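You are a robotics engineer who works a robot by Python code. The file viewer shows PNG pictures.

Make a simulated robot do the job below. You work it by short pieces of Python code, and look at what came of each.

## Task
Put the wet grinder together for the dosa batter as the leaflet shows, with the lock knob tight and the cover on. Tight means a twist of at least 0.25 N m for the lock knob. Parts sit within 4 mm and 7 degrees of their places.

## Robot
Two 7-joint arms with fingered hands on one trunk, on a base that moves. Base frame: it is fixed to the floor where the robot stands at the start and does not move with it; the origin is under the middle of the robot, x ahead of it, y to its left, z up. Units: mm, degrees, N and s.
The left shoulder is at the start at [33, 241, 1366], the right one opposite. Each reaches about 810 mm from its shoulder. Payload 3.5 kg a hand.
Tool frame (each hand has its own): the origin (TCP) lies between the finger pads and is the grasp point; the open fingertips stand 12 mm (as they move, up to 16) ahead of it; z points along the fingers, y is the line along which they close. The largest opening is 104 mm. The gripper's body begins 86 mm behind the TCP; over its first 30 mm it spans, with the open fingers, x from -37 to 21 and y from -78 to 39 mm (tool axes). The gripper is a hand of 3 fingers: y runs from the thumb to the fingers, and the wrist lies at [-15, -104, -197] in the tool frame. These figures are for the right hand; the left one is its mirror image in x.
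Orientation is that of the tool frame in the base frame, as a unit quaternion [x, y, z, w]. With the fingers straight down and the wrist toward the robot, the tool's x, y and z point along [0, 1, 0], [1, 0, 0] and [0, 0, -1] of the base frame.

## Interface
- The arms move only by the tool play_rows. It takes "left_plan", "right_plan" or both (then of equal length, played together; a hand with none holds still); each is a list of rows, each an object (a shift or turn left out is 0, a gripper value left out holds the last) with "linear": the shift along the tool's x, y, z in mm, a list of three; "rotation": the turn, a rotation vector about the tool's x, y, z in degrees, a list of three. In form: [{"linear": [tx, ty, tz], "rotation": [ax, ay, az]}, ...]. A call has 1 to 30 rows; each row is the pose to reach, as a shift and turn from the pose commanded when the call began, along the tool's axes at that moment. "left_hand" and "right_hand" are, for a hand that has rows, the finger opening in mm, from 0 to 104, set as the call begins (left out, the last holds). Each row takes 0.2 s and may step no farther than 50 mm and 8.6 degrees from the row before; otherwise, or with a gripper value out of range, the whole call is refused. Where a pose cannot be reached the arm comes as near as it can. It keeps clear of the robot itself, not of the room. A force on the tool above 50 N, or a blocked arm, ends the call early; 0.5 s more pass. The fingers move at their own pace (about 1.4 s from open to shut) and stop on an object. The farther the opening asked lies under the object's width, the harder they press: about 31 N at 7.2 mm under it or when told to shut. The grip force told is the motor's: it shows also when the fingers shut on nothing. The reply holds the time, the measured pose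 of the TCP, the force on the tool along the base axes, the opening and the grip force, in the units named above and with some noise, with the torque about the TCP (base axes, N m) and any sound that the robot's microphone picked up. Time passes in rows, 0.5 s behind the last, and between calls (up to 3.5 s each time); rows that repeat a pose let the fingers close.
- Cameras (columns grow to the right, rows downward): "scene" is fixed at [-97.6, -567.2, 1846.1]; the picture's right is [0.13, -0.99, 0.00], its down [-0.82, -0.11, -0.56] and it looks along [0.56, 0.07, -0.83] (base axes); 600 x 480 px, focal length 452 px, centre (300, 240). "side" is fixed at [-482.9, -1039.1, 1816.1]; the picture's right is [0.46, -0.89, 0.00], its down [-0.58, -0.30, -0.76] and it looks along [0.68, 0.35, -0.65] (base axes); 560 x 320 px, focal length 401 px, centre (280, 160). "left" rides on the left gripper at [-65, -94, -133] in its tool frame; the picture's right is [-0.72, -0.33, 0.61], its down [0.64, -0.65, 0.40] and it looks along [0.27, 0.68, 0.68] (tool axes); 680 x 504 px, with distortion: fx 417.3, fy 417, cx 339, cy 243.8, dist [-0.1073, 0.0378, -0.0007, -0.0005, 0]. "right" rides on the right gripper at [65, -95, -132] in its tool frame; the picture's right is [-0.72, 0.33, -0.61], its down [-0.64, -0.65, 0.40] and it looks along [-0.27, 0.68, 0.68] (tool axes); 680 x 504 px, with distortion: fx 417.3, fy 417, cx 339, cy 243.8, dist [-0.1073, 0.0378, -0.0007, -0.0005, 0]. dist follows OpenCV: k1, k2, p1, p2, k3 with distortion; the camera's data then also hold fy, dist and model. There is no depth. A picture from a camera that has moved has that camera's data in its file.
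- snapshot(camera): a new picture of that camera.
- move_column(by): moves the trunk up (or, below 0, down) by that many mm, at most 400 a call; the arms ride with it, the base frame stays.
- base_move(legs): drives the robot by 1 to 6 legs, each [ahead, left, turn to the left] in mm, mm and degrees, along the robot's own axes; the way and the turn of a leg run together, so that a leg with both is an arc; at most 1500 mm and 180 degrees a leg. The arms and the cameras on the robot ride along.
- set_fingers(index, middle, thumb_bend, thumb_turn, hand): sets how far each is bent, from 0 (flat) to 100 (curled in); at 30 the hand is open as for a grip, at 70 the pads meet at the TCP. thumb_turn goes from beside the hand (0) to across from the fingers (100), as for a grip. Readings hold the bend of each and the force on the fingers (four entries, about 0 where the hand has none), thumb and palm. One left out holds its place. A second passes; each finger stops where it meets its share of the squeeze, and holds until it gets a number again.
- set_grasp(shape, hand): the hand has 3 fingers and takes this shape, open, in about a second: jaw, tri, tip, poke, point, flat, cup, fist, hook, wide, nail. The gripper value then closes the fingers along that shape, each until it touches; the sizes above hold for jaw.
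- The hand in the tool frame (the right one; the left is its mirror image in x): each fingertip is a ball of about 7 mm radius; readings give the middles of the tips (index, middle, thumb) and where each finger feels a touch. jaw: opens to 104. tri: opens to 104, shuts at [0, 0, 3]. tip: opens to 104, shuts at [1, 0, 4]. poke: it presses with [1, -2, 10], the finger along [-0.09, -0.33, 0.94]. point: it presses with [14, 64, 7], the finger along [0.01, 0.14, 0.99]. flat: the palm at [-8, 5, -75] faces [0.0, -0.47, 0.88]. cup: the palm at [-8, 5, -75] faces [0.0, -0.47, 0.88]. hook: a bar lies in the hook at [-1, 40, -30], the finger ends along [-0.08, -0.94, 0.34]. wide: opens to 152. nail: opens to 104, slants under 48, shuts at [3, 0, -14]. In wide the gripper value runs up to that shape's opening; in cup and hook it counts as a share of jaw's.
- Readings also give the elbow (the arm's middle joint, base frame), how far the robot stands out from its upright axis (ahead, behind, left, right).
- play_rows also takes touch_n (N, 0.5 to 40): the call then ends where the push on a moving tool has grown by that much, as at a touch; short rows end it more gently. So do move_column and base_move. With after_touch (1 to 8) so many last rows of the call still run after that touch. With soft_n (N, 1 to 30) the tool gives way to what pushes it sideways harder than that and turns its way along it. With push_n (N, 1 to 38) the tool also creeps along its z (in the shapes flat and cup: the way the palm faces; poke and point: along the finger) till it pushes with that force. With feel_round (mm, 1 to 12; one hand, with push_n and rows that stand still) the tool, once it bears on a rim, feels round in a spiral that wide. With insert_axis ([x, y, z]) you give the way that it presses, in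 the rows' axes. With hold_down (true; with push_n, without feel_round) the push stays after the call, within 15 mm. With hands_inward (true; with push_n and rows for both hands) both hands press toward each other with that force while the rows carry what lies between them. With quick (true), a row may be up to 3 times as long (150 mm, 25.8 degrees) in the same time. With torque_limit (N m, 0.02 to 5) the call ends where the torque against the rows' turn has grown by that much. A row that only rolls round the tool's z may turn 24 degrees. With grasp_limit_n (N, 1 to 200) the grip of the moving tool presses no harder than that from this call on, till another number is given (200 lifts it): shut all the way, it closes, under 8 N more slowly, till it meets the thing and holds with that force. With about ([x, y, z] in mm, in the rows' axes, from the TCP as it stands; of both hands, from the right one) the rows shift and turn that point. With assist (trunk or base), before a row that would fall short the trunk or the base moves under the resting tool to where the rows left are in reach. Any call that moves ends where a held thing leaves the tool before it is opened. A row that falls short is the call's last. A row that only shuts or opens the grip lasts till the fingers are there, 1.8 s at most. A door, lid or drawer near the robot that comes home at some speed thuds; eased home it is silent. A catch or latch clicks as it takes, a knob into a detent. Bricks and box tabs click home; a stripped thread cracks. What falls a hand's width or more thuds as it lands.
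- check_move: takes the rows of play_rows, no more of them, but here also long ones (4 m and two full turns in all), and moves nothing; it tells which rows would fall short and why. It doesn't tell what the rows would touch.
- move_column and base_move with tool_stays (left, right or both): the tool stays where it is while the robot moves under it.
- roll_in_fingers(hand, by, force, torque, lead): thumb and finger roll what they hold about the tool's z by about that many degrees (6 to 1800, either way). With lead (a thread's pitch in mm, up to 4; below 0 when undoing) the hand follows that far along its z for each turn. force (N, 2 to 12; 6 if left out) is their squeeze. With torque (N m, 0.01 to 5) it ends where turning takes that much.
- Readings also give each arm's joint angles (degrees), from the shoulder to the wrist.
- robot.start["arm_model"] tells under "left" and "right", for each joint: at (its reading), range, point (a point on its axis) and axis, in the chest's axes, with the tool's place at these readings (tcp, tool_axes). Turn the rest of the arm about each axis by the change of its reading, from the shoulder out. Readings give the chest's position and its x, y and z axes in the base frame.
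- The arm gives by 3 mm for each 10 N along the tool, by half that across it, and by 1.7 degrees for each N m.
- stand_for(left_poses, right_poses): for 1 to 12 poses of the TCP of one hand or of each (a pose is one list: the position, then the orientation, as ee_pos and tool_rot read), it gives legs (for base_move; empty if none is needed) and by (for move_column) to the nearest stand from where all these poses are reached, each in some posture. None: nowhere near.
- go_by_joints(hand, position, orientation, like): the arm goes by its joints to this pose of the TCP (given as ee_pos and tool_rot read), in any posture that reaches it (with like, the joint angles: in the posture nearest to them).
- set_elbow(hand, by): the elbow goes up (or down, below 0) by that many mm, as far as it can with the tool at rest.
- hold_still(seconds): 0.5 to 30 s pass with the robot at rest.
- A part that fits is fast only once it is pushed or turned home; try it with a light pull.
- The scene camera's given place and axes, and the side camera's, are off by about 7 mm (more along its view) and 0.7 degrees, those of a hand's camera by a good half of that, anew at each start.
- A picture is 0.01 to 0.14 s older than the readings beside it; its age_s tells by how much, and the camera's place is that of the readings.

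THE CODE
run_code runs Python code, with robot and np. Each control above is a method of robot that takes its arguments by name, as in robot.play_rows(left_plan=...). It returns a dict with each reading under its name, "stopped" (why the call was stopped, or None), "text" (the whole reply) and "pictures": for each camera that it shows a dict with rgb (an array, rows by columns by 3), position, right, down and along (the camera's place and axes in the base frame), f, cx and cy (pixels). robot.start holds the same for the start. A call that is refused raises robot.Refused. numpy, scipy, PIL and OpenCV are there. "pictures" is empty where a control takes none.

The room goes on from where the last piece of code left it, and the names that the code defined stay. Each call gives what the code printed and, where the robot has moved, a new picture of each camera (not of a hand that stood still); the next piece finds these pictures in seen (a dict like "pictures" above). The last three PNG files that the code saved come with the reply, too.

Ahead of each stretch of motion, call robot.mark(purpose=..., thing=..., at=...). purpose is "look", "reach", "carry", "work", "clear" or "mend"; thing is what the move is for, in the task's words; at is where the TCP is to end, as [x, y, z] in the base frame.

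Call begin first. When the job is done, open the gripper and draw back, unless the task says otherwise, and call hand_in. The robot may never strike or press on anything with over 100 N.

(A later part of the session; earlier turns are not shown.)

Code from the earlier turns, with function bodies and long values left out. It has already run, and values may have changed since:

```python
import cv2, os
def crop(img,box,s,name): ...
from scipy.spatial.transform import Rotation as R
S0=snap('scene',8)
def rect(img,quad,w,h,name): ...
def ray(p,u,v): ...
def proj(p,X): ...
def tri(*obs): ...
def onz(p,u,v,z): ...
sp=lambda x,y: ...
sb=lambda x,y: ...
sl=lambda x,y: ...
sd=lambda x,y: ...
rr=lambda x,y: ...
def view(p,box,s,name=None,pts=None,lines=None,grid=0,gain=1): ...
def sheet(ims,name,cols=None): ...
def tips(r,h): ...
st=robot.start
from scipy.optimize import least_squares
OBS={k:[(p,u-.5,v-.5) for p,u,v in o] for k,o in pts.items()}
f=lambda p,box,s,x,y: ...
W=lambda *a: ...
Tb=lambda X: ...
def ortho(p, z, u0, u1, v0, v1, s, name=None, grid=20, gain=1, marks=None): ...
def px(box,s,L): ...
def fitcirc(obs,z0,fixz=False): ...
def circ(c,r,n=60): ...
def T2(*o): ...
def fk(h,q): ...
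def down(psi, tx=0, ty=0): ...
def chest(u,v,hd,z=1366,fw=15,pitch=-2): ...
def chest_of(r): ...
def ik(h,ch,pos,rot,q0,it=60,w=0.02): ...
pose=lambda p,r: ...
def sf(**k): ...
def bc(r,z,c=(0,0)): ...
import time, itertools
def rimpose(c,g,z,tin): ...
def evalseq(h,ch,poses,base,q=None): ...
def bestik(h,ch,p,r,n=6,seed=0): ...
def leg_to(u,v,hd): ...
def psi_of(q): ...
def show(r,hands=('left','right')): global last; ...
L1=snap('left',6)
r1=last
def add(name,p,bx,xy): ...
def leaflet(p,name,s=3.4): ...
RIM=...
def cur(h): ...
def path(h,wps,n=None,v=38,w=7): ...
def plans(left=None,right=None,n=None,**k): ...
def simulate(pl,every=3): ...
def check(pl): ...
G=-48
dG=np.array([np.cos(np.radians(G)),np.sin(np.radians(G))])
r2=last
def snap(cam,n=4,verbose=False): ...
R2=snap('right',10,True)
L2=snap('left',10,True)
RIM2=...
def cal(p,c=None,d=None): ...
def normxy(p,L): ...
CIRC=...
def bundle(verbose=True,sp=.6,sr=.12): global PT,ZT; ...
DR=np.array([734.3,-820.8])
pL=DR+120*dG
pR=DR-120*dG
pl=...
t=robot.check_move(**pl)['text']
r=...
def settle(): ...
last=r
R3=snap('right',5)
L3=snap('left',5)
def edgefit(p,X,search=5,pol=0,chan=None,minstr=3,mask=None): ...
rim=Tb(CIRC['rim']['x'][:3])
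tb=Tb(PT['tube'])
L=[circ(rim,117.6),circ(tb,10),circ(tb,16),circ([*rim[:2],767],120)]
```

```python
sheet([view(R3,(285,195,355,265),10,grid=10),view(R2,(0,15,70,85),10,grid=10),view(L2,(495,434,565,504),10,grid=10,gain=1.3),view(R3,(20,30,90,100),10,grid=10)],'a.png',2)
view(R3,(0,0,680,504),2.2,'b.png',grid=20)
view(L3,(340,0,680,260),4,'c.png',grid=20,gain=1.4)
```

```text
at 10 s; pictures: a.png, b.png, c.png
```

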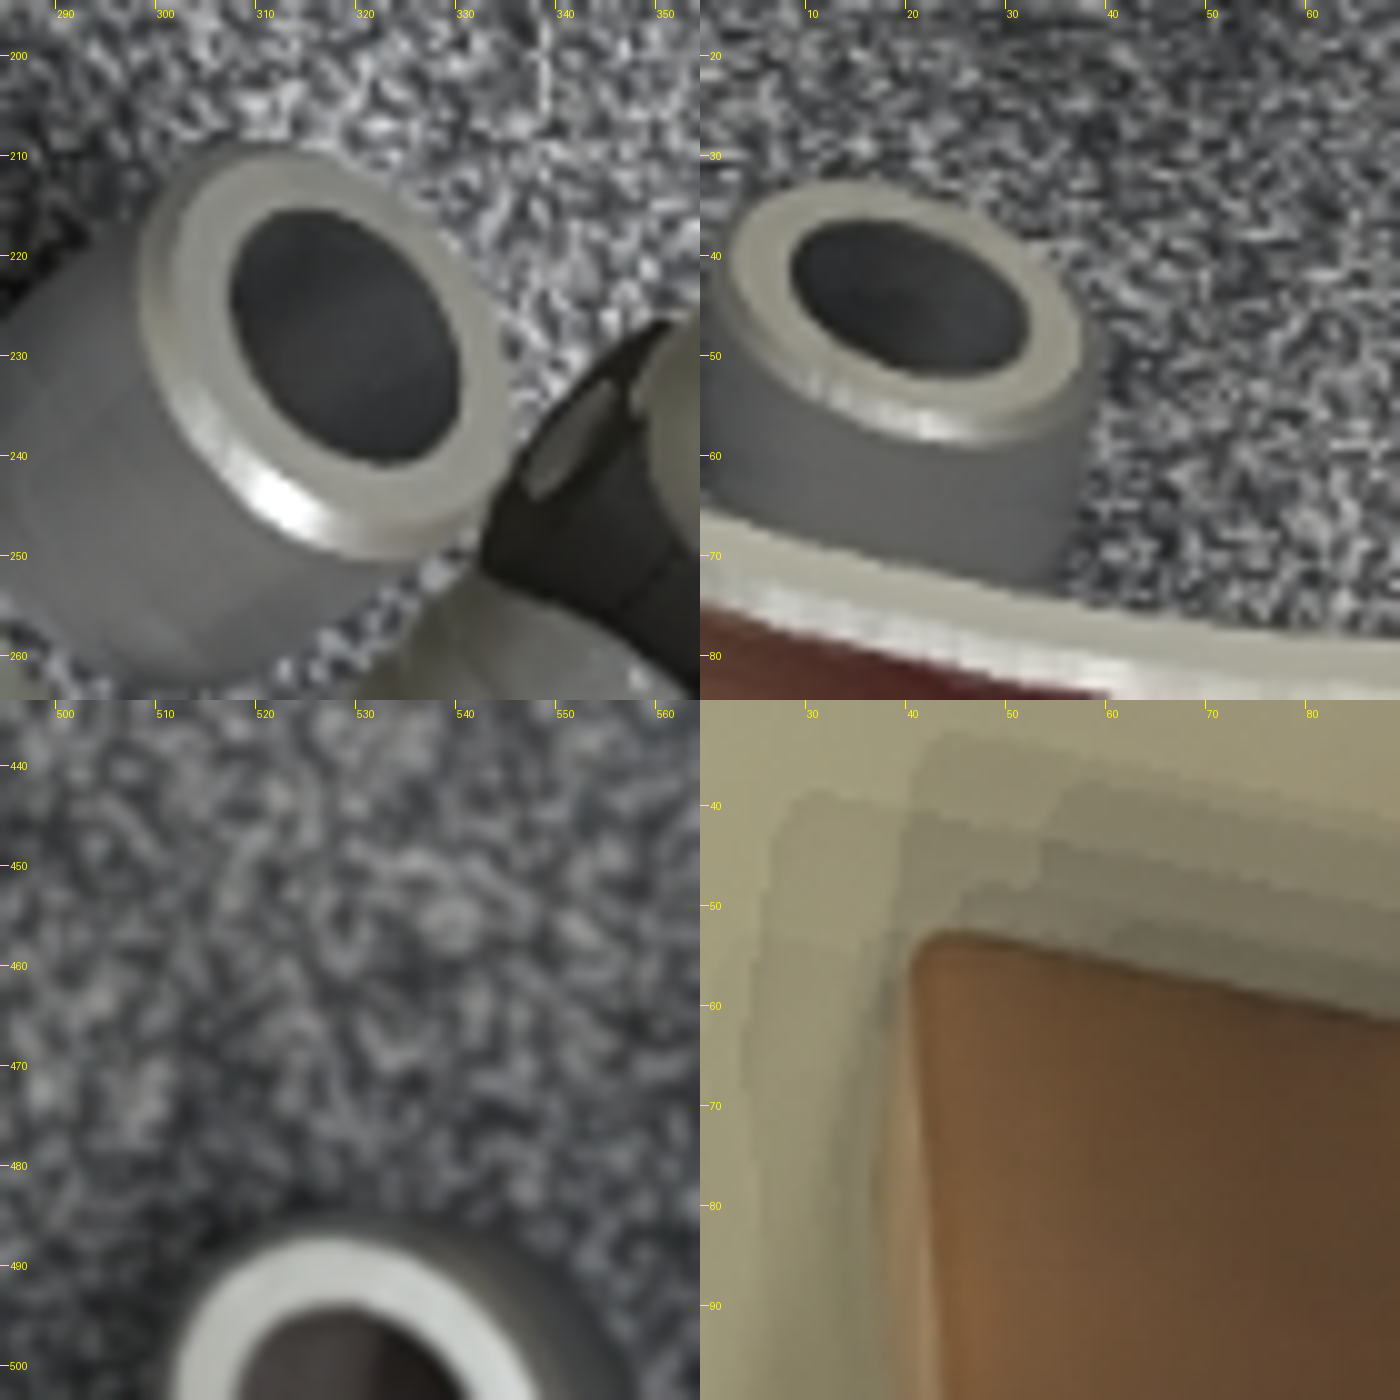

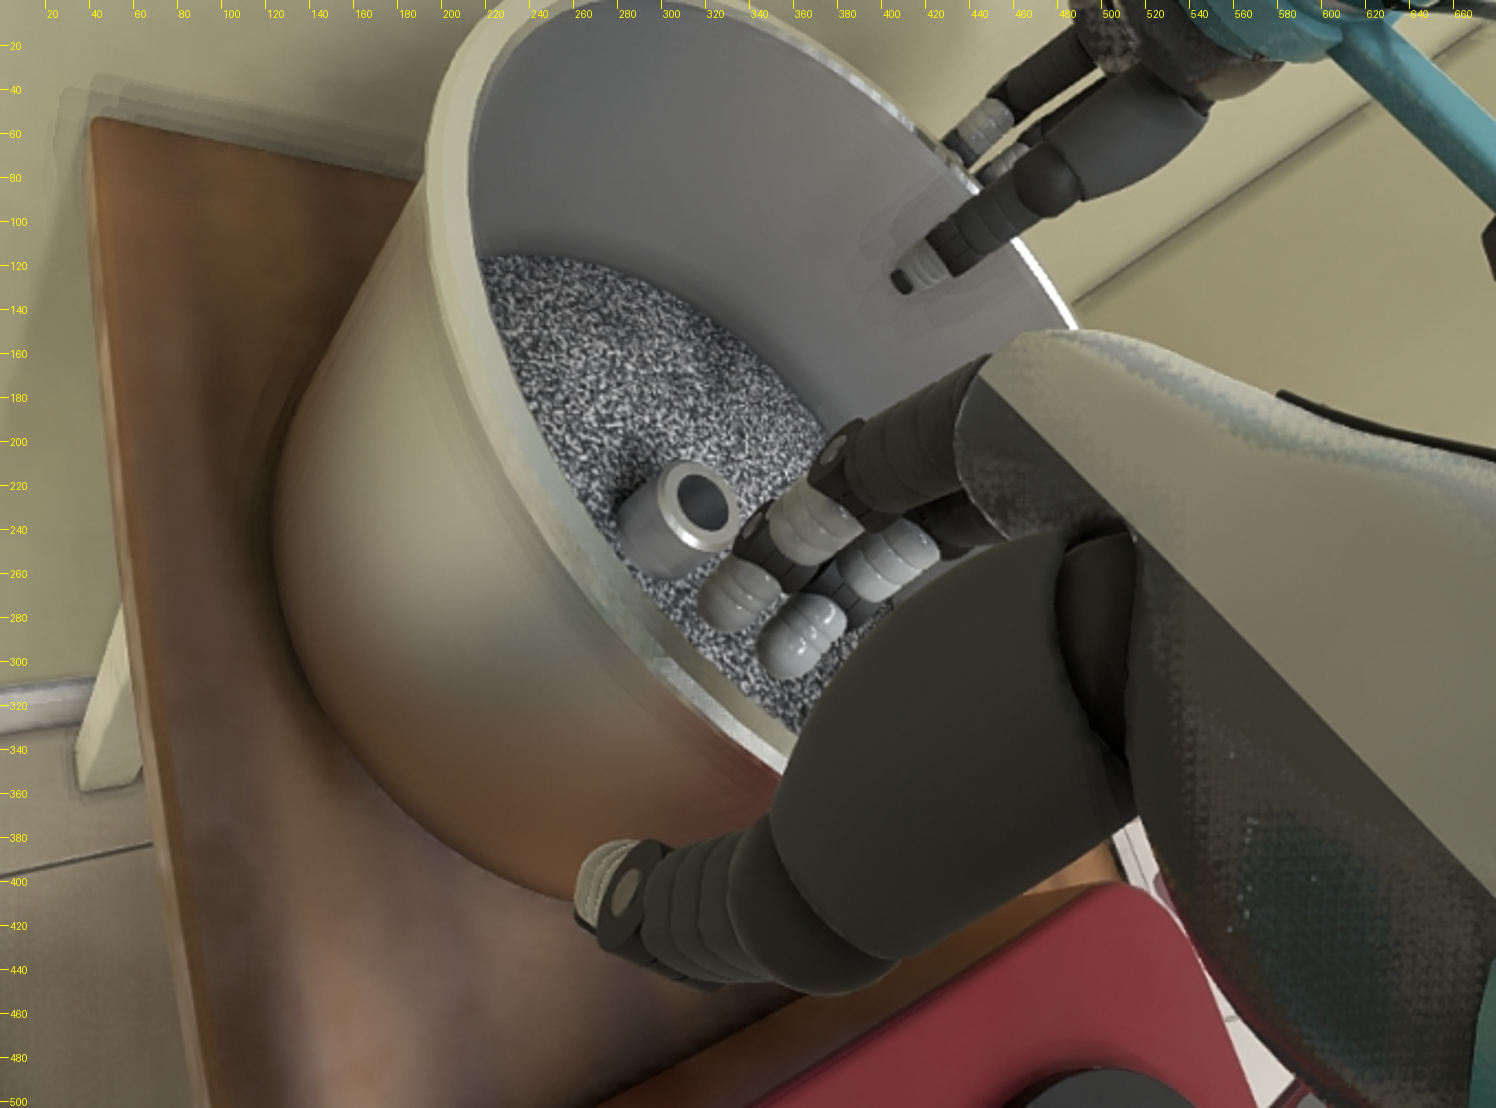

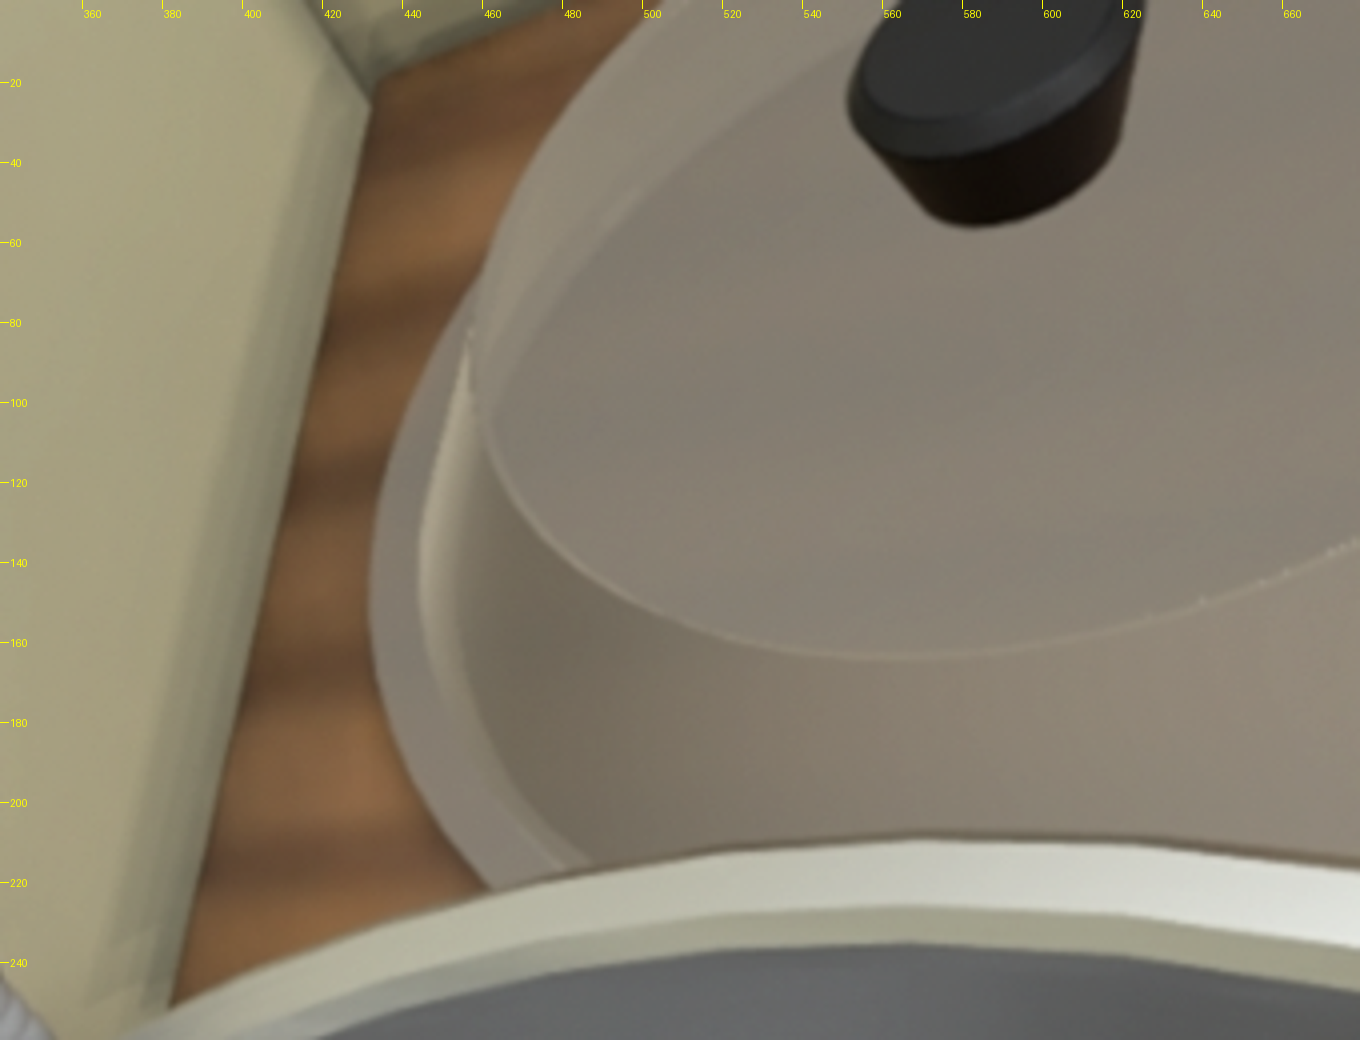

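```python
E=((0,0),2.2)
OBS['tube']=[o for o in OBS['tube'] if o[0] is S0]
add('tube',R3,((285,195),10),(346,336)); add('tube',R2,((0,15),10),(210,299))
add('tabFL',R3,E,(92,116)); add('tabFR',L3,((340,0),4),(376,82))
CIRC['hole']=dict(obs=[(R3,px((285,195),10,[(229,295),(255,228),(310,208),(390,240),(445,310),(462,380),(440,440),(385,466),(310,440),(250,370)])),(R2,px((0,15),10,[(90,270),(120,228),(180,220),(260,245),(315,290),(329,330),(300,370),(240,379),(160,355),(105,310)])),(L2,px((495,434),10,[(237,690),(265,637),(330,604),(400,618),(465,680)]))],x=np.r_[PT['tube'],10])
CONC=[('rim','tube'),('tt','shafttop'),('hole','tube')]
CIRC['rim']['obs']=RIM2+RIM[:3]+[(R3,px((100,0),3.3,[(372,270),(388,150),(450,45),(400,440),(500,700),(650,915),(860,1098)])),(L3,px((180,180),2.8,[(355,420),(560,280),(830,181),(1070,157),(1395,190),(160,655),(50,890)]))]
CIRC['tt']['obs']=[o for o in CIRC['tt']['obs'] if o[0] is not L1]
bundle(False)
def refit(k,pics,search=3,n=90,masks={},**kw):
    c=CIRC[k]['x']; X=circ(Tb(c[:3]),c[3],n)
    for p in pics:
        L=edgefit(p,X,search,mask=masks.get(id(p)),**kw)
        CIRC[k]['obs']=[o for o in CIRC[k]['obs'] if o[0] is not p]+([(p,L)] if len(L)>2 else [])
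mR=lambda u,v: not(u>340 and v>140) and not(425<u<470 and v>60); mL=lambda u,v: not(228<u<310 and 320<v<425) 
refit('rim',[R2,R3,L2,L3],masks={id(R3):mR,id(L3):mL,id(L2):lambda u,v: not(355<u<415 and v<440)},minstr=5,n=60)
refit('tt',[L1,R2],n=40,masks={id(R2):lambda u,v: not(200<u<235 and 200<v<235)},minstr=2,chan=[1,-1,0],search=5)
bundle(); 
```

```text
{'scene': array([ 0.43, -7.5 , -0.27,  0.57,  0.11,  0.12]), 'side': array([-3.71,  2.75,  3.26, -0.24, -0.09, -0.27]), 'right': array([ 4.73, -2.79,  1.63,  0.15, -0.27, -0.22]), 'left': array([-1.29,  0.94, -0.95,  0.03,  0.12, -0.36])}
ZT 765.8347045240772 cost 79.33066919853746
right [ 0.14 -0.26  0.28 -0.08 -0.02 -0.03]
right [ 0.13  0.28  0.17 -0.07  0.03 -0.04]
right [-1.61 -0.03 -1.31  0.16 -0.1   0.  ]
left [ 0.19 -0.17 -0.03 -0.02  0.03 -0.06]
left [-0.23  0.41 -0.39 -0.23 -0.04  0.07]
left [-0.06 -0.21  0.11  0.05 -0.02 -0.02]
right [ 1.04 -0.04  0.51  0.02  0.05  0.05]
left [ 0.07  0.01  0.28  0.18  0.05 -0.01]
{'scene': array([ 0.02, -5.98, -0.56,  0.66,  0.13,  0.12]), 'side': array([-4.46,  3.19,  2.24, -0.22, -0.04, -0.28]), 'right': array([ 4.2 , -2.68,  1.73,  0.24, -0.25, -0.15]), 'left': array([-0.97,  0.07, -1.55, -0.08, -0.1 , -0.38])}
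ZT 764.7083709049286 cost 73.0238898598524
right [ 0.27 -0.26  0.34 -0.17 -0.02 -0.07]
right [ 0.11  0.42  0.23 -0.13  0.03 -0.07]
right [-1.5  -0.5  -1.02  0.14 -0.1  -0.06]
left [ 0.24 -0.17  0.04 -0.01  0.06 -0.07]
left [-0.24  0.52  0.07 -0.17 -0.06  0.09]
left [ 0.09 -0.04  0.09  0.06  0.   -0.04]
right [0.77 0.26 0.25 0.19 0.07 0.28]
left [-0.11 -0.27 -0.23  0.08 -0.01 -0.  ]
mat1 [ 142.4 -683.7  764.9] [ 0.1 -0.2  0.4  0.4 -0.2 -0.1 -0.   0. ]
mat2 [-187.5 -682.5  764.7] [-0.7 -0.1 -0.3  0.4  0.2 -0.2]
mat3 [  142.1 -1130.8   764.9] [-0.3 -0.1  0.3  0.4 -0.   0. ]
washer [ 108.  -896.2  780.3] [ 0. -0. -0. -0. -0.  0.]
shafttop [ 443.6 -830.2 1004.7] [ 0.   0.3  0.2  0.3  0.7 -0.4 -0.4  0.1]
shaftstep [ 443.7 -829.9  890.2] [ 0.   0.2  0.4 -0.3  0.2  0.3]
coverknob [  738.4 -1103.6   837.7] [-0.4  0.3  0.1 -0.  -0.2 -0.5  0.4 -0.8  1.   0.1 -0.4  0.8]
hub [ -57.  -855.5  838. ] [ 0.1 -0.1 -0.   0.   0.   0.1]
knob [-144.7 -984.4  791.1] [-0.  0.  0. -0.]
barc [  27.3 -988.4  828.5] [ 0.3 -0.3 -0.1 -0.4 -0.1  0.3]
leafTL [  581.1 -1205.2  1026.2] [ 0.5  0.3 -0.   0.1 -0.1 -0.2  0.1  0.  -0.1 -0.2]
leafTR [  160.5 -1203.   1026.2] [ 0.1 -0.  -0.1  0. ]
leafBR [  159.8 -1052.    765.8] [-0.   0.3 -0.1 -0.1  0.1 -0.1]
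leafBL [  582.7 -1054.4   765.8] [-0.2  0.  -0.2  0.4 -0.1 -0.2 -0.   0. ]
axle1 [  46.7 -740.7  809.7] [ 0.2  0.4  0.4 -0.  -0.1 -0.2]
axle2 [ -73.3 -739.8  809.7] [ 0.   0.3  0.1 -0.5]
tabFL [ 898.1 -665.4  764.6] [ 0.6  0.2  0.1 -0.6 -0.1 -0.2 -0.1  0. ]
sockN [ -56.6 -815.1  794.4] [ 0.1 -0.3  0.2 -0.1 -0.   0.2]
c+- [  38.1 -911.9  795.9] [ 0.3 -0.2 -0.4  0.1 -0.   0. ]
c-- [-153.1 -911.9  795.7] [ 0.1  0.   0.  -0.1 -0.1  0. ]
tube [ 738.4 -819.5  809.4] [-0.   0.  -0.  -0.2  0.2  0.2]
tabFR [  897.  -1257.9   764.4] [ 0.3 -0.3  0.1 -0.2 -0.2  1.3 -0.  -0.2]
known [-0.3  0.1  1.1  0.2 -0.2 -0.5 -0.1  0.3 -0.1  0.5 -0.5 -0.  -0.1  0.4
 -0.2 -0.2 -0.2 -0.9  1.1 -0.8  0.3 -0.9  1.6 -1.5 -0.   1.2  1.4  0.2
 -1.1 -2.  -4.3 -2.  -0.2  0.8 -0.4  1.2 -0.3 -0.3 -0.3 -0.2]
rim [ 738.5 -819.6  898.6] 118.9 [-0.3 -0.9 -0.3 -0.2 -0.4  0.2  0.3 -0.5 -0.5  0.5  0.4 -0.4 -0.3 -0.2
 -0.6 -0.9 -0.4  0.2  0.5 -0.3 -0.6 -0.6 -0.4 -0.4 -2.1 -0.3 -0.1 -0.2
 -0.2 -0.4  0.2 -1.2 -0.2 -0.3  0.1  0.   0.1  0.2  0.2  0.3  0.3  1.
  1.3 -0.2 -0.  -0.1  0.   0.3 -0.7 -0.9  1.8  1.3  0.8  0.4 -0.  -0.2
 -0.1 -0.2 -0.8  0.2 -0.  -0.7  0.   0.3 -0.1  0.3  0.5  0.3 -0.1 -0.3
 -0.7 -0.  -0.3 -0.1 -0.1 -0.2  0.  -0.  -0.   0.2  0.1  0.1  0.  -0.
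 -0.  -0.   0.1 -0.1 -0.  -0.  -0.2  0.   0.1  0.1  0.1  0.2  0.1 -0.1
 -0.2]
tt [ 443.6 -830.1  842.8] 100.3 [-0.3 -0.7 -0.5 -0.   0.9 -0.  -0.3  0.3  0.  -0.1  0.5  1.2  0.6  0.8
 -0.5  1.2  0.9  0.1 -0.3 -0.1 -0.2 -0.1 -0.2  0.2  0.2  0.3  0.  -0.
 -0.2  0.1  0.   0.  -0.2 -0.3 -0.5 -0.6 -0.3 -0.4 -0.1  0.  -0.3  0.2
 -0.2  0.1  1.3  0.6  0.3  0.2 -0.1 -0.6 -0.2 -0.5 -0.4 -0.4 -0.3 -0.4
 -0.2 -0.2  0.2  0.2  0.1  0.5  0.3  0.2  0.3 -0.2 -0. ]
hole [ 738.3 -819.6  809.5] 10.3 [-0.1 -0.3 -0.2  0.1  0.  -0.  -0.2  0.2  0.3  0.  -0.   0.1  0.2  0.
 -0.  -0.1 -0.2 -0.1 -0.1 -0.1 -0.  -0.   0.2  0.3  0.1]
at 10 s; pictures: none, as the robot has not moved
```

```python
DR=np.array([738.2,-819.7]); pL=DR+120.5*dG; pR=DR-120.5*dG
def hold(pl,k): return {a:b+[b[-1]]*k for a,b in pl.items()}
pl=hold(plans(left=[((*pL,880.5),down(G))],right=[((*pR,882),down(G))],n=2),4)
r=robot.play_rows(**pl,left_hand=0,right_hand=0); show(r)
print(r['left_fingertips'],r['right_fingertips'])
```

```text
t 11.7 stopped: None | base [ 432.4 -374.9] -75.1 chest [ 435.7 -386.6 1366.3] pitch 2.0
  left [ 818.6 -908.2  883.3] psi -47.8 lean [ 0.2 -0.2] F [-0.4  0.1 -0.1] M [-0.022, -0.002, -0.02] w 7.7 g 0.0
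     q [ 49.  12. -51.  42.   8. -53.  65.] elbow [ 770. -556. 1173.] ff [0.0, 0.1, 0.1, 0.1, 0.1, 0.1]
  right [ 657.4 -731.4  882.8] psi -48.3 lean [ 0.4 -0.1] F [-0.5 -1.  -0.1] M [-0.002, 0.022, 0.0] w 7.3 g 0.1
     q [ 45.  -3. -87.  72.  10. -59.  62.] elbow [ 304. -654. 1149.] ff [0.1, 0.1, 0.0, 0.1, 0.0, 0.0]
  >> left joints allow a turn about the tool's z of: [40.0, -20.0]
  >> right joints allow a turn about the tool's z of: [30.0, -40.0]
[[-5.6, 7.3, 5.3], [11.1, 9.5, 4.2], [-0.6, -15.8, 2.7]] [[5.7, 7.6, 5.4], [-10.9, 10.2, 4.1], [0.1, -13.8, 2.8]]
at 12 s; pictures: scene, right, left, side
```

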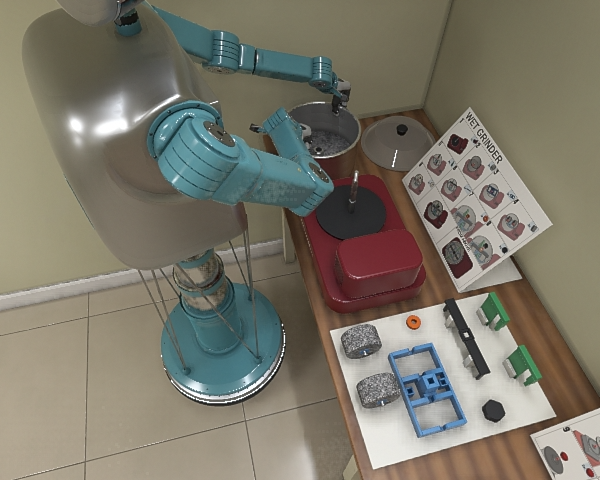

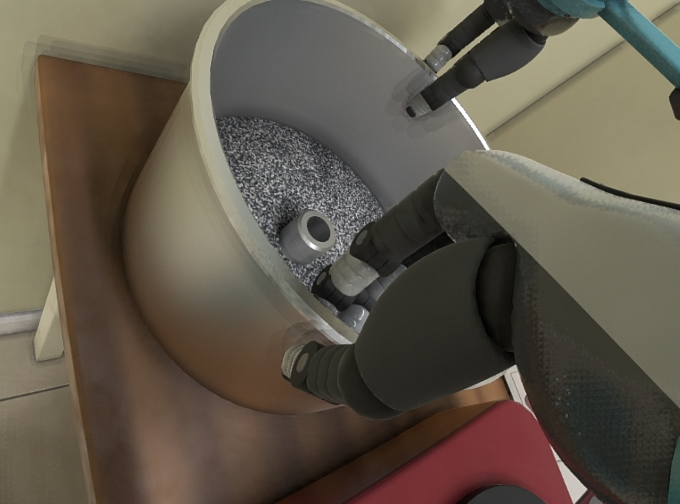

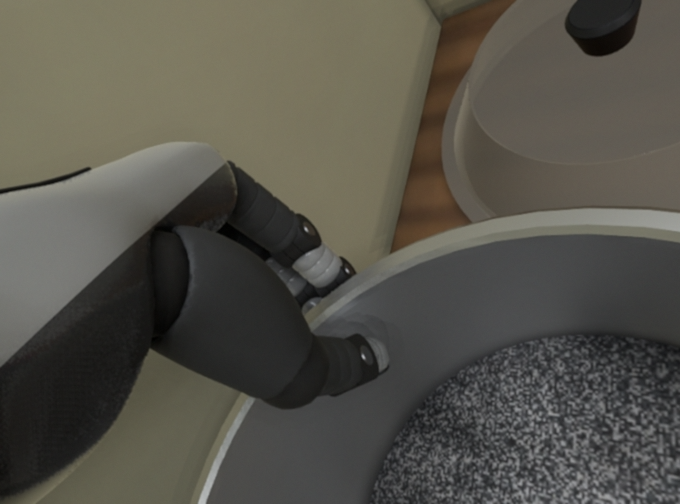

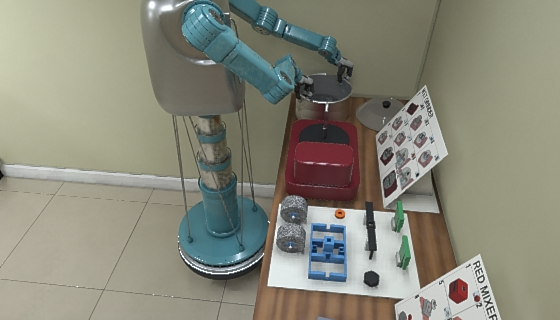

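```python
print([(k,v['position']) for k,v in seen.items()])
def rel(h,ds): return [(Tb(cur(h)[0])+np.array(d,float),None) for d in ds]
ds=[(0,0,15),(-8,0,70),(-35,-2,160),(-70,-5,256)]
pl=plans(left=rel('left',ds),right=rel('right',ds),v=24)
simulate(pl,2); t=robot.check_move(**pl)['text']; print(t)
```

```text
[('scene', array([ -97.6, -567.2, 1846.1])), ('right', array([ 824.7, -338.9, 1015.3])), ('left', array([ 982.1, -558.5, 1014. ])), ('side', array([ -482.9, -1039.1,  1816.1]))]
left 13 rows
   1 [ 818. -908.  908.] 0 38 [ 49.  15. -51.  50.  10. -59.  64.] elb [ 785. -550. 1175.]
   3 [ 810. -908.  955.] 0 41 [ 50.  18. -50.  62.  12. -69.  64.] elb [ 802. -546. 1181.]
   5 [ 797. -909. 1002.] 0 37 [ 52.  19. -50.  69.  14. -78.  64.] elb [ 811. -551. 1192.]
   7 [ 782. -910. 1048.] 0 30 [ 56.  20. -51.  75.  16. -85.  64.] elb [ 814. -560. 1208.]
   9 [ 766. -912. 1094.] 0 23 [ 61.  19. -52.  78.  19. -92.  65.] elb [ 816. -573. 1229.]
   11 [ 751. -913. 1134.] 0 19 [ 66.  19. -55.  80.  24. -96.  67.] elb [ 816. -586. 1253.]
   12 [ 749. -913. 1139.] 0 19 [ 68.  19. -57.  80.  26. -96.  68.] elb [ 818. -588. 1261.]
right 13 rows
   1 [ 657. -731.  907.] 0 21 [ 45.  -2. -84.  77.  11. -64.  60.] elb [ 299. -658. 1148.]
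   3 [ 649. -731.  955.] 0 24 [ 47.   1. -81.  87.  14. -72.  59.] elb [ 287. -673. 1156.]
   5 [ 636. -732. 1002.] 0 27 [ 51.   4. -79.  96.  18. -79.  58.] elb [ 277. -689. 1170.]
   7 [ 621. -734. 1048.] 0 29 [ 55.   6. -77. 104.  23. -86.  59.] elb [ 268. -708. 1190.]
   9 [ 605. -735. 1093.] 0 25 [ 62.   9. -76. 110.  30. -90.  62.] elb [ 259. -729. 1220.]
   11 [ 590. -736. 1133.] 0 23 [ 70.  12. -77. 115.  38. -92.  66.] elb [ 249. -749. 1259.]
   12 [ 587. -736. 1139.] 0 24 [ 73.  12. -78. 115.  41. -91.  68.] elb [ 246. -754. 1274.]
every row is in reach
left fingertips at the last pose, as now bent (base frame): [[1035.0, -581.0, 1133.0], [1044.0, -567.0, 1134.0], [1019.0, -567.0, 1135.0]]
right fingertips at the last pose, as now bent (base frame): [[826.0, -465.0, 1134.0], [821.0, -482.0, 1135.0], [806.0, -462.0, 1136.0]]
at 12 s; pictures: scene, side
```

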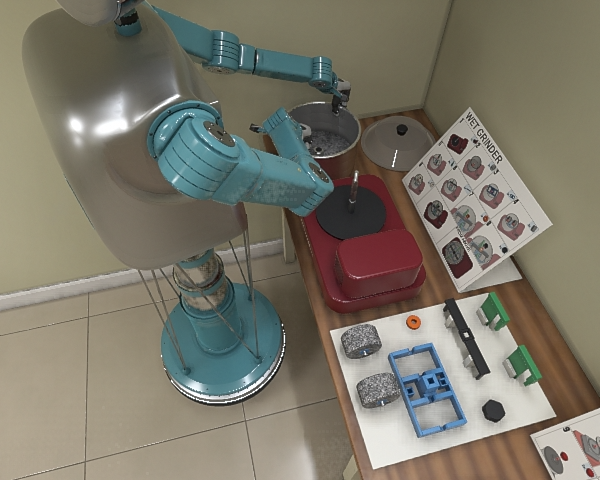

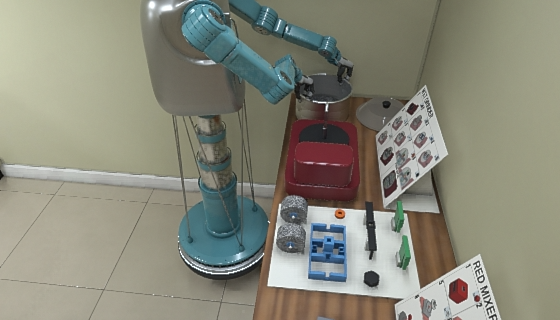

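```python
import re, ast
CMD={}
def sync(hands=('left','right')):
    def q(lin,rot):
        t=robot.check_move(**{h+'_plan':[{'linear':lin,'rotation':rot}] for h in hands})['text']
        return {h:np.array(ast.literal_eval(re.search(h+r' fingertips at the last pose[^:]*: (\[\[.*?\]\])',t).group(1))).mean(0) for h in hands}
    a=[q([0,0,0],r_) for r_ in ([0,0,0],[180,0,0],[0,180,0],[0,0,180])]; bx=q([1000,0,0],[0,0,0]); by=q([0,1000,0],[0,0,0])
    for h in hands:
        x=(bx[h]-a[0][h])/1000;y=(by[h]-a[0][h])/1000
        CMD[h]=(np.mean([k[h] for k in a],0),R.from_matrix(np.c_[x,y,np.cross(x,y)]))
        ps,tl=psi_of(CMD[h][1].as_quat()); print('cmd',h,Tb(CMD[h][0]),round(ps,2),tl.round(2).tolist())
t=time.time(); sync(); print(time.time()-t)
def cur(h): return CMD[h]
def play(pl,**k):
    r=robot.play_rows(**pl,**k); show(r,[a[:-5] for a in pl])
    hs=[a[:-5] for a in pl]
    if r['stopped'] or any(a in k for a in('push_n','soft_n','assist','feel_round')) or 'short' in r['text']: sync(hs)
    else:
        for h in hs:
            p0,r0=CMD[h]; row=pl[h+'_plan'][-1]; CMD[h]=(p0+r0.apply(row['linear']),r0*R.from_rotvec(row['rotation'],degrees=True))
    return r
for h in CMD:
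    p=seen[h] if h in seen else None
    if p is None: p=snap(h,1)
    print(h,CMD[h][1].inv().apply(p['position']-CMD[h][0]),(CMD[h][1].inv()*R.from_matrix(np.c_[p['right'],p['down'],p['along']])).as_rotvec(degrees=True))
```

```text
cmd left [ 818.6 -907.9  882. ] -47.84 [0.19, -0.29]
cmd right [ 657.1 -731.3  882. ] -48.21 [0.16, -0.01]
13.922269105911255
left [ -64.2  -93.8 -132.5] [ -38.8  -47.9 -134.4]
right [  64.   -93.7 -133.4] [-38.7  48.1 134.3]
at 12 s; pictures: scene, side
```

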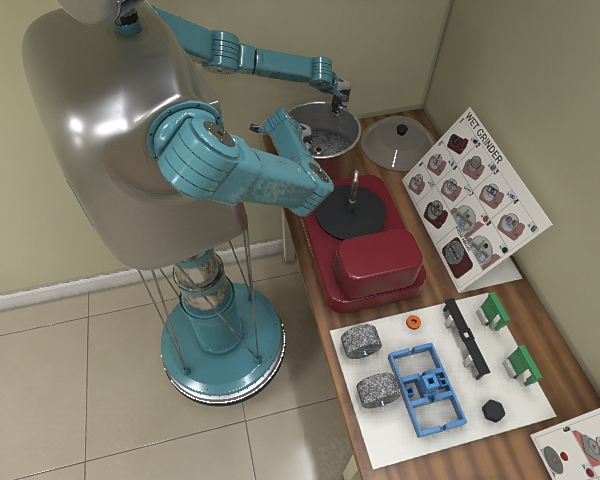

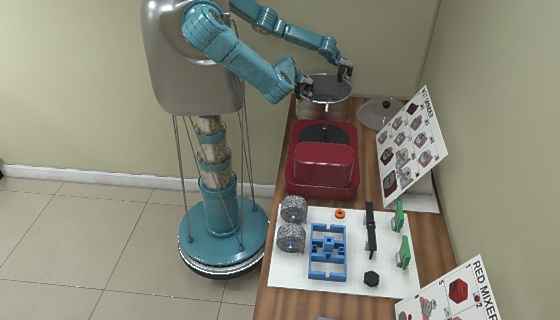

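```python
R4=snap('right',4); L4=snap('left',4); CMD4=dict(CMD)
pl=plans(left=rel('left',ds),right=rel('right',ds),v=24)
robot.mark(purpose='carry',thing='drum',at=[float(a) for a in W(443.6-120.5*dG[0],-830-120.5*dG[1],960)])
r=play(pl)
```

```text
t 14.8 stopped: None | base [ 432.4 -374.9] -75.1 chest [ 437.3 -390.  1364.9] pitch 2.1
  left [ 749.3 -913.9 1137.6] psi -47.8 lean [-0.   0.1] F [  1.7  -2.9 -14. ] M [0.124, 0.123, 0.05] w 0.0 g 31.0
     q [  62.   15.  -46.   80.   16. -100.   61.] elbow [ 800. -585. 1235.] ff [27.7, 8.8, 0.0, 0.1, 30.8, 0.0]
  right [ 587.  -736.1 1137.7] psi -48.3 lean [ 0.4 -0.4] F [ -2.5   2.9 -12.2] M [-0.38, -0.28, -0.02] w 0.0 g 30.9
     q [ 63.  10. -69. 116.  33. -98.  59.] elbow [ 256. -735. 1227.] ff [21.4, 8.9, 0.1, 0.0, 36.2, 0.1]
  >> left joints allow a turn about the tool's z of: [110.0, -60.0]
  >> right joints allow a turn about the tool's z of: [70.0, -140.0]
at 15 s; pictures: scene, right, left, side
```

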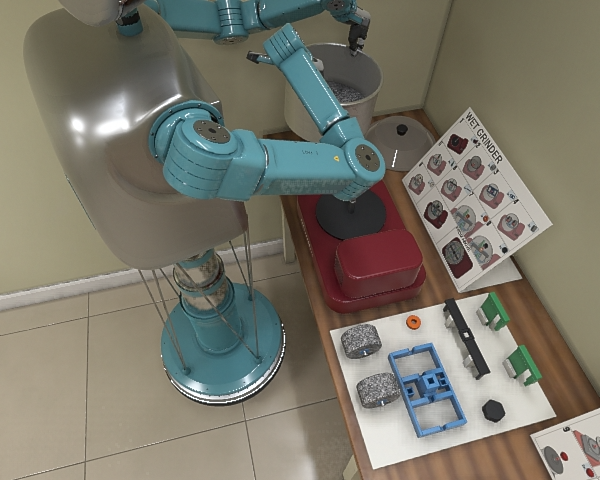

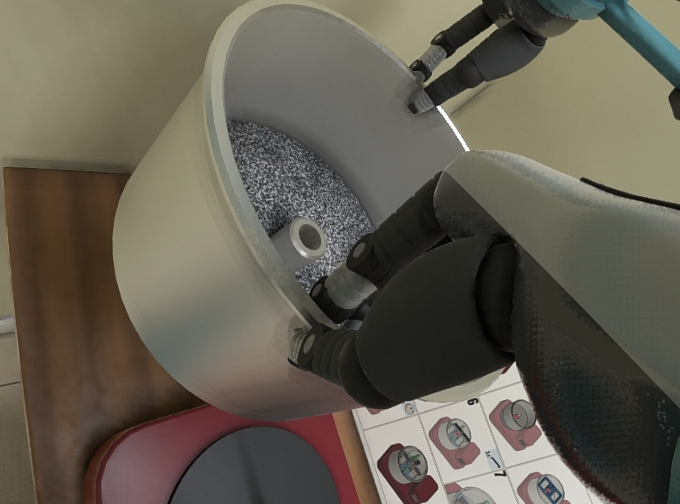

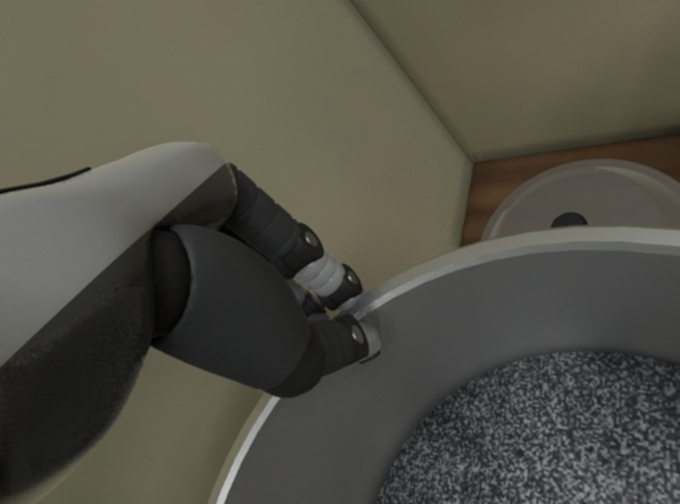

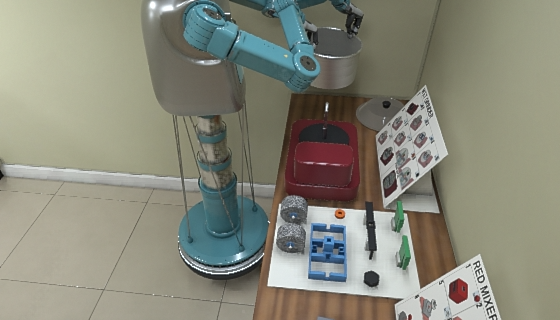

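```python
R5=snap('right',4); L5=snap('left',4)
def circ3(c,ax,r,n=90):
    ax=ax/np.linalg.norm(ax); e1=np.cross([0,1,0],ax); e1/=np.linalg.norm(e1); e2=np.cross(ax,e1); a=np.linspace(0,2*np.pi,n)
    return c+r*(np.outer(np.cos(a),e1)+np.outer(np.sin(a),e2))
def drumfit(obs,x0,prior=None):
    """x: bottom centre (table frame), lean of the axis toward u, v (degrees). obs: (pic,(r,h),pixels)"""
    Ns=[(cal(p),rh,normxy(p,L)) for p,rh,L in obs if len(L)]
    def res(x):
        ax=W(np.tan(np.radians(x[3])),np.tan(np.radians(x[4])),1); ax/=np.linalg.norm(ax); out=[]
        for p,(r_,h),N in Ns:
            c=W(x[:3])+h*ax; D=N@np.c_[p['right'],p['down'],p['along']].T; t=((c-p['position'])@ax)/(D@ax); Q=p['position']+D*t[:,None]
            out.append((np.linalg.norm(Q-c,axis=1)-r_)/(t/p['f']))
        return np.concatenate(out)
    s=least_squares(res,x0,loss='soft_l1',f_scale=.7); return s.x,np.sqrt(np.median(s.fun**2))
RIMc=(118.9,133.9); HOLEc=(10.3,44.8)
def drumline(x,rh,n=90):
    ax=W(np.tan(np.radians(x[3])),np.tan(np.radians(x[4])),1); ax/=np.linalg.norm(ax); return circ3(W(x[:3])+rh[1]*ax,ax,rh[0],n)
sheet([view(R4,(250,180,420,420),4,grid=20),view(R5,(250,180,420,420),4,grid=20)],'a.png')
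sheet([view(L4,(250,220,420,400),4,grid=20,gain=1.5),view(L5,(250,220,420,400),4,grid=20,gain=1.5)],'b.png')
xd=np.array([668.2,-824.7,1011,0,0])
sheet([view(cal(p),(100,0,680,504),1.6,lines=[drumline(xd,RIMc),drumline(xd,HOLEc)],grid=20) for p in (R5,L5)],'c.png')
```

```text
at 15 s; pictures: a.png, b.png, c.png
```

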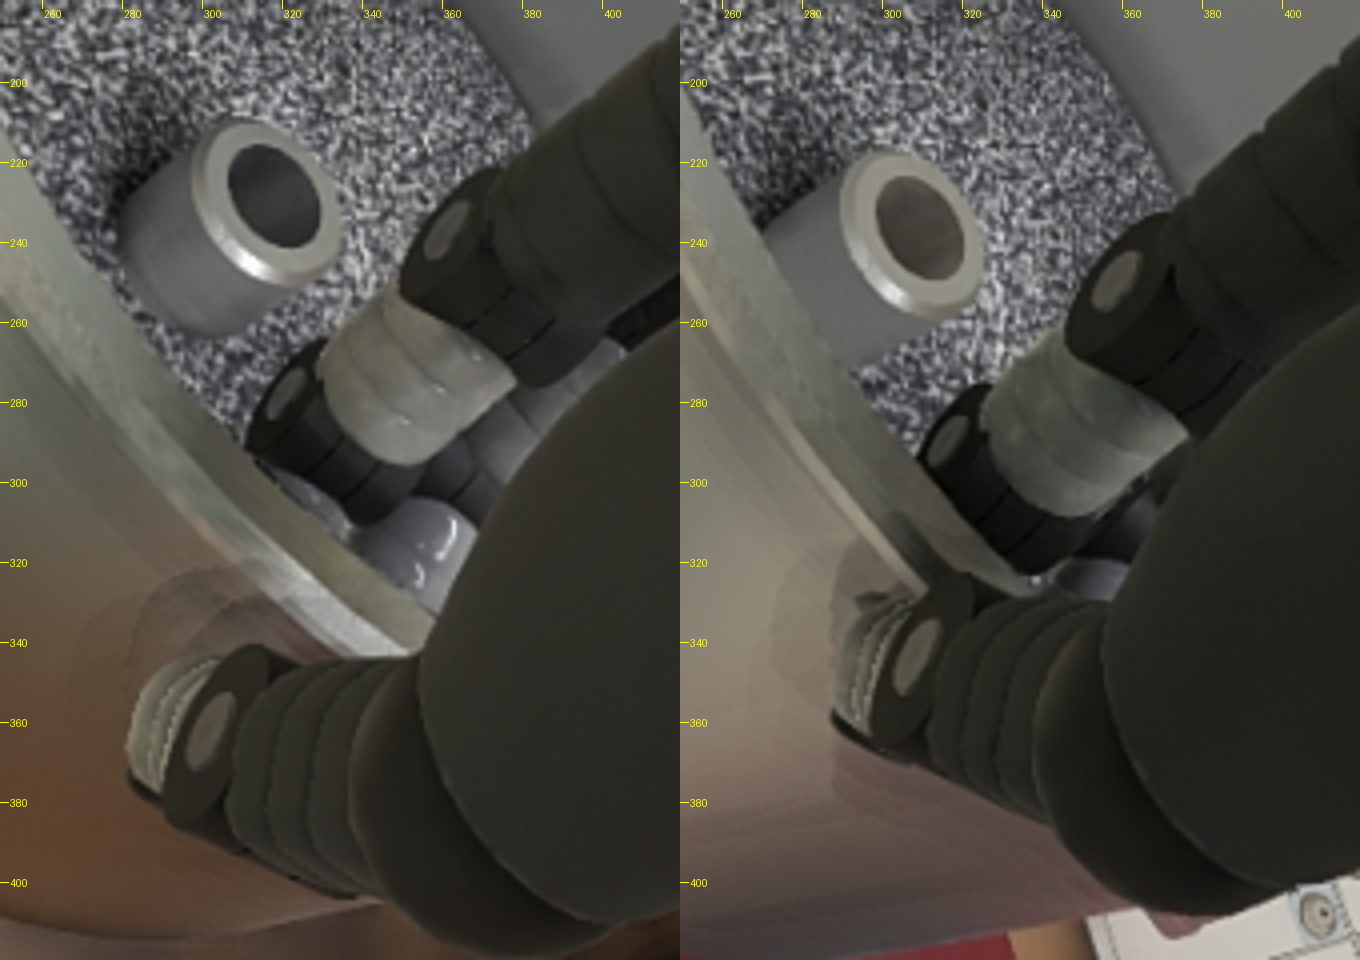

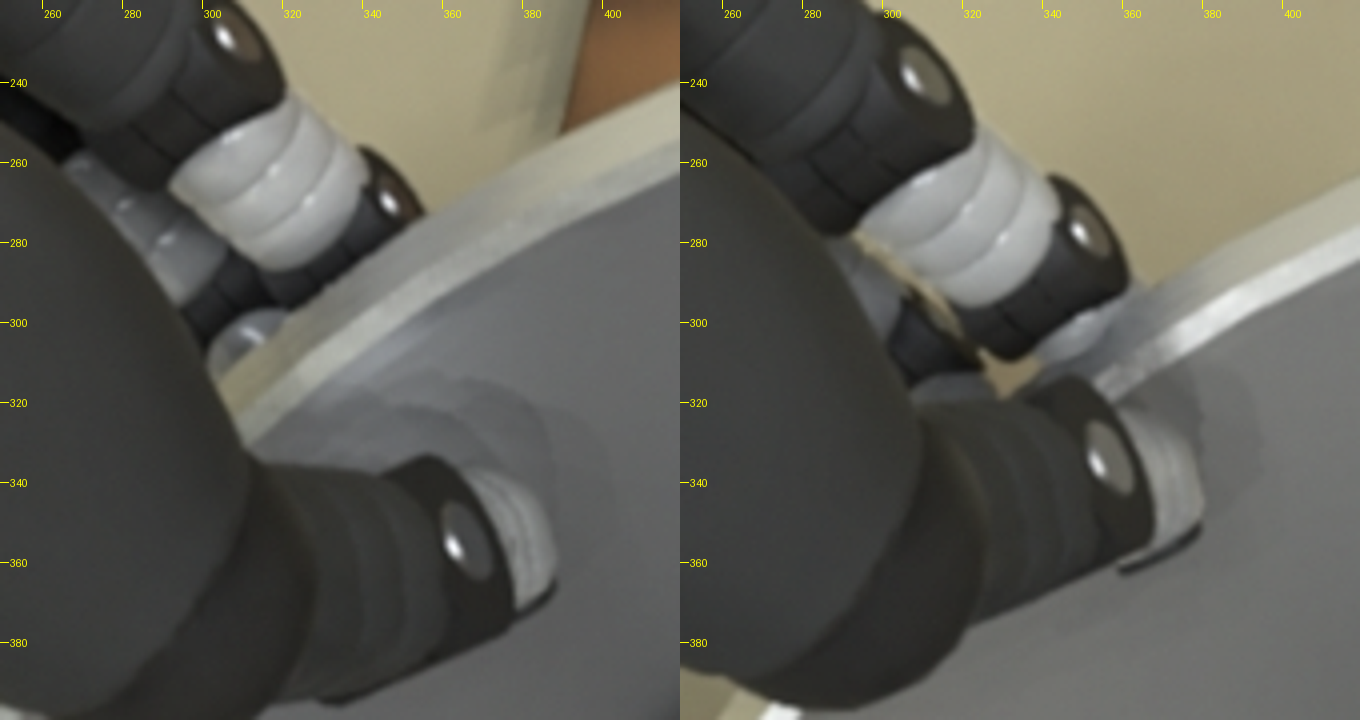

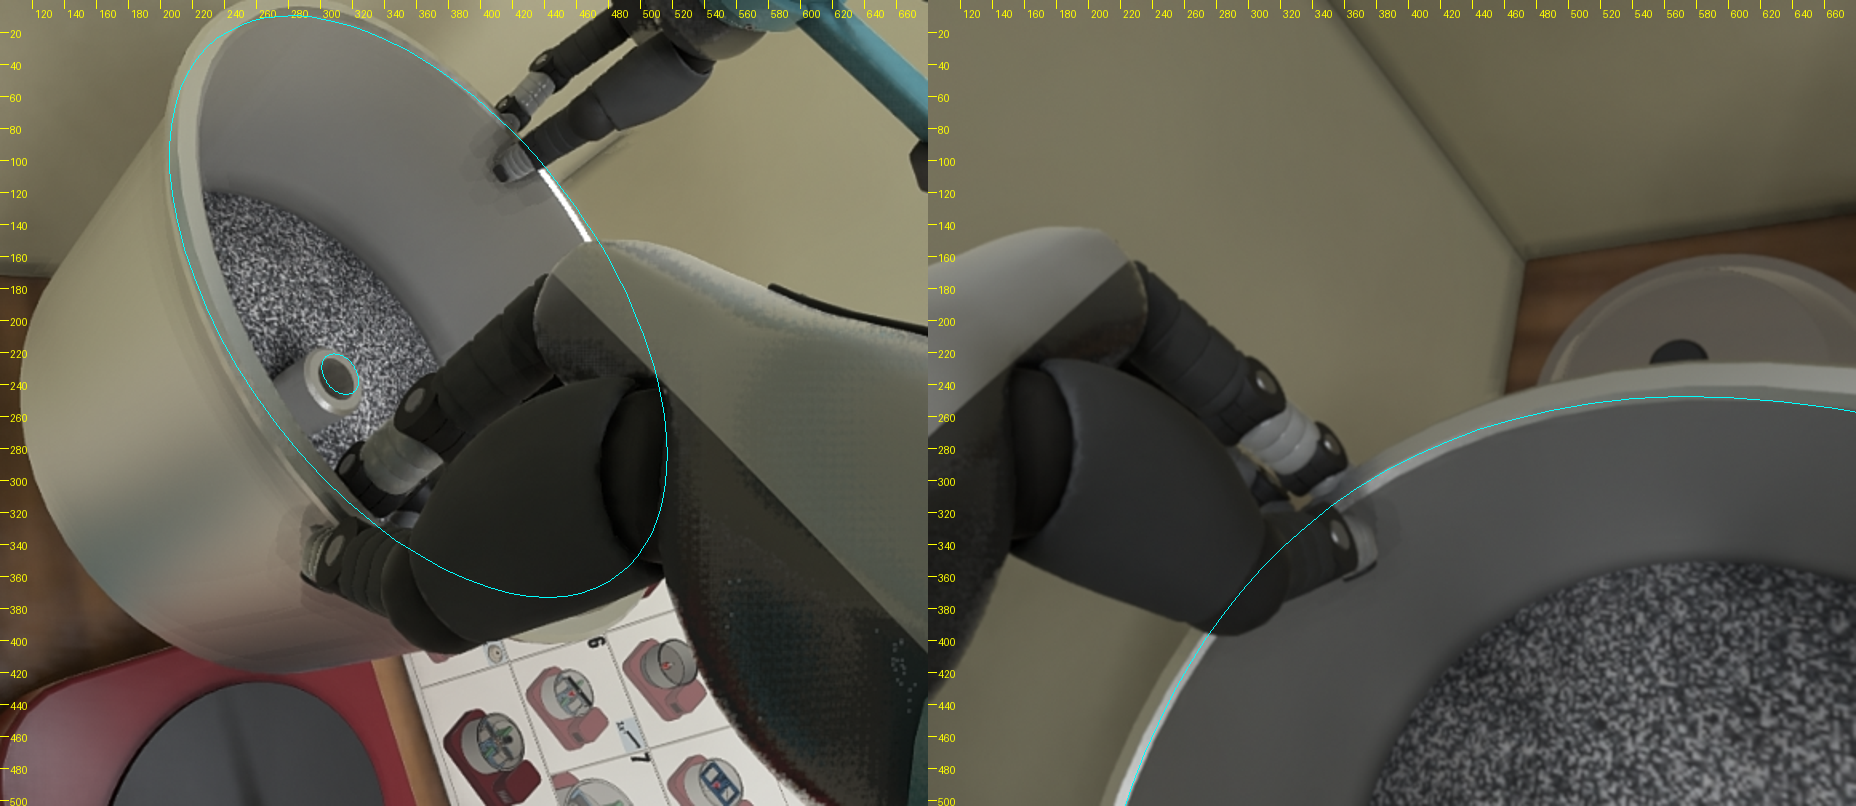

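```python
mR5=lambda u,v: not(u>300 and v>140) and not(405<u<440 and 55<v<108); mL5=lambda u,v: not(270<u<358 and 300<v<400)
def drumtrack(Rp,Lp,x,searches=(4,2.5),extra=[]):
    for s in searches:
        obs=[(Rp,RIMc,edgefit(Rp,drumline(x,RIMc),s,mask=mR5,minstr=2.5,chan=[.9,.3,-1.2])),(Lp,RIMc,edgefit(Lp,drumline(x,RIMc,150),s,mask=mL5,minstr=4)),(Rp,HOLEc,edgefit(Rp,drumline(x,HOLEc,30),s,minstr=4))]+extra
        x,e=drumfit(obs,x)
    print(x.round(2).tolist(),round(e,2),[len(o[2]) for o in obs]); return x
man=[(R5,RIMc,px((100,0),1.6,[(198,150),(207,70),(240,25),(290,13),(370,43),(460,115),(215,260),(265,390),(330,490),(586,240)])),(L5,RIMc,px((100,0),1.6,[(1370-928,498),(1500-928,430),(1690-928,396),(1850-928,411),(1210-928,640),(1130-928,800)])),(R5,HOLEc,px((250,180),4,[(877-680,210),(905-680,175),(950-680,200),(964-680,245),(935-680,279),(893-680,255)]))]
xd,e=drumfit(man,xd); print(xd,e)
xd=drumtrack(R5,L5,xd)
r=robot.hold_still(seconds=0.5); show(r)
R6=snap('right',4); L6=snap('left',4)
xd6=drumtrack(R6,L6,xd)
sheet([view(cal(p),(100,0,680,504),1.6,lines=[drumline(xd6,RIMc),drumline(xd6,HOLEc),drumline(xd6,(121,0))],grid=20) for p in (R6,L6)],'c.png')
print(r['left_fingertips'],r['right_fingertips'])
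```

```text
[ 668.8 -820.2 1010.    -2.4   -3.1] 2.02583268936495
[670.76, -821.97, 1009.07, -4.75, -2.05] 0.41 [16, 32, 30]
t 15.3 stopped: None | base [ 432.4 -374.9] -75.1 chest [ 437.3 -390.1 1364.9] pitch 2.1
  left [ 749.1 -914.1 1137.7] psi -47.8 lean [-0.   0.1] F [  1.   -1.7 -14.2] M [0.137, 0.129, 0.1] w 0.0 g 30.9
     q [  62.   15.  -46.   80.   16. -100.   61.] elbow [ 800. -585. 1235.] ff [27.1, 11.0, 0.0, 0.0, 31.4, 0.0]
  right [ 586.9 -736.4 1137.7] psi -48.3 lean [ 0.4 -0.4] F [ -1.9   3.1 -12.8] M [-0.437, -0.289, -0.03] w 0.0 g 30.8
     q [ 63.  10. -69. 116.  33. -98.  59.] elbow [ 252. -733. 1226.] ff [21.5, 11.1, 0.0, 0.0, 37.4, 0.0]
[670.75, -822.75, 1008.9, -4.69, -1.66] 0.38 [16, 32, 30]
[[-6.5, 4.9, 5.4], [10.9, 1.9, 2.8], [0.6, -8.0, 1.9]] [[6.5, 1.7, 4.1], [-8.1, 3.0, 3.3], [0.9, -7.8, 2.3]]
at 15 s; pictures: scene, side, c.png
```

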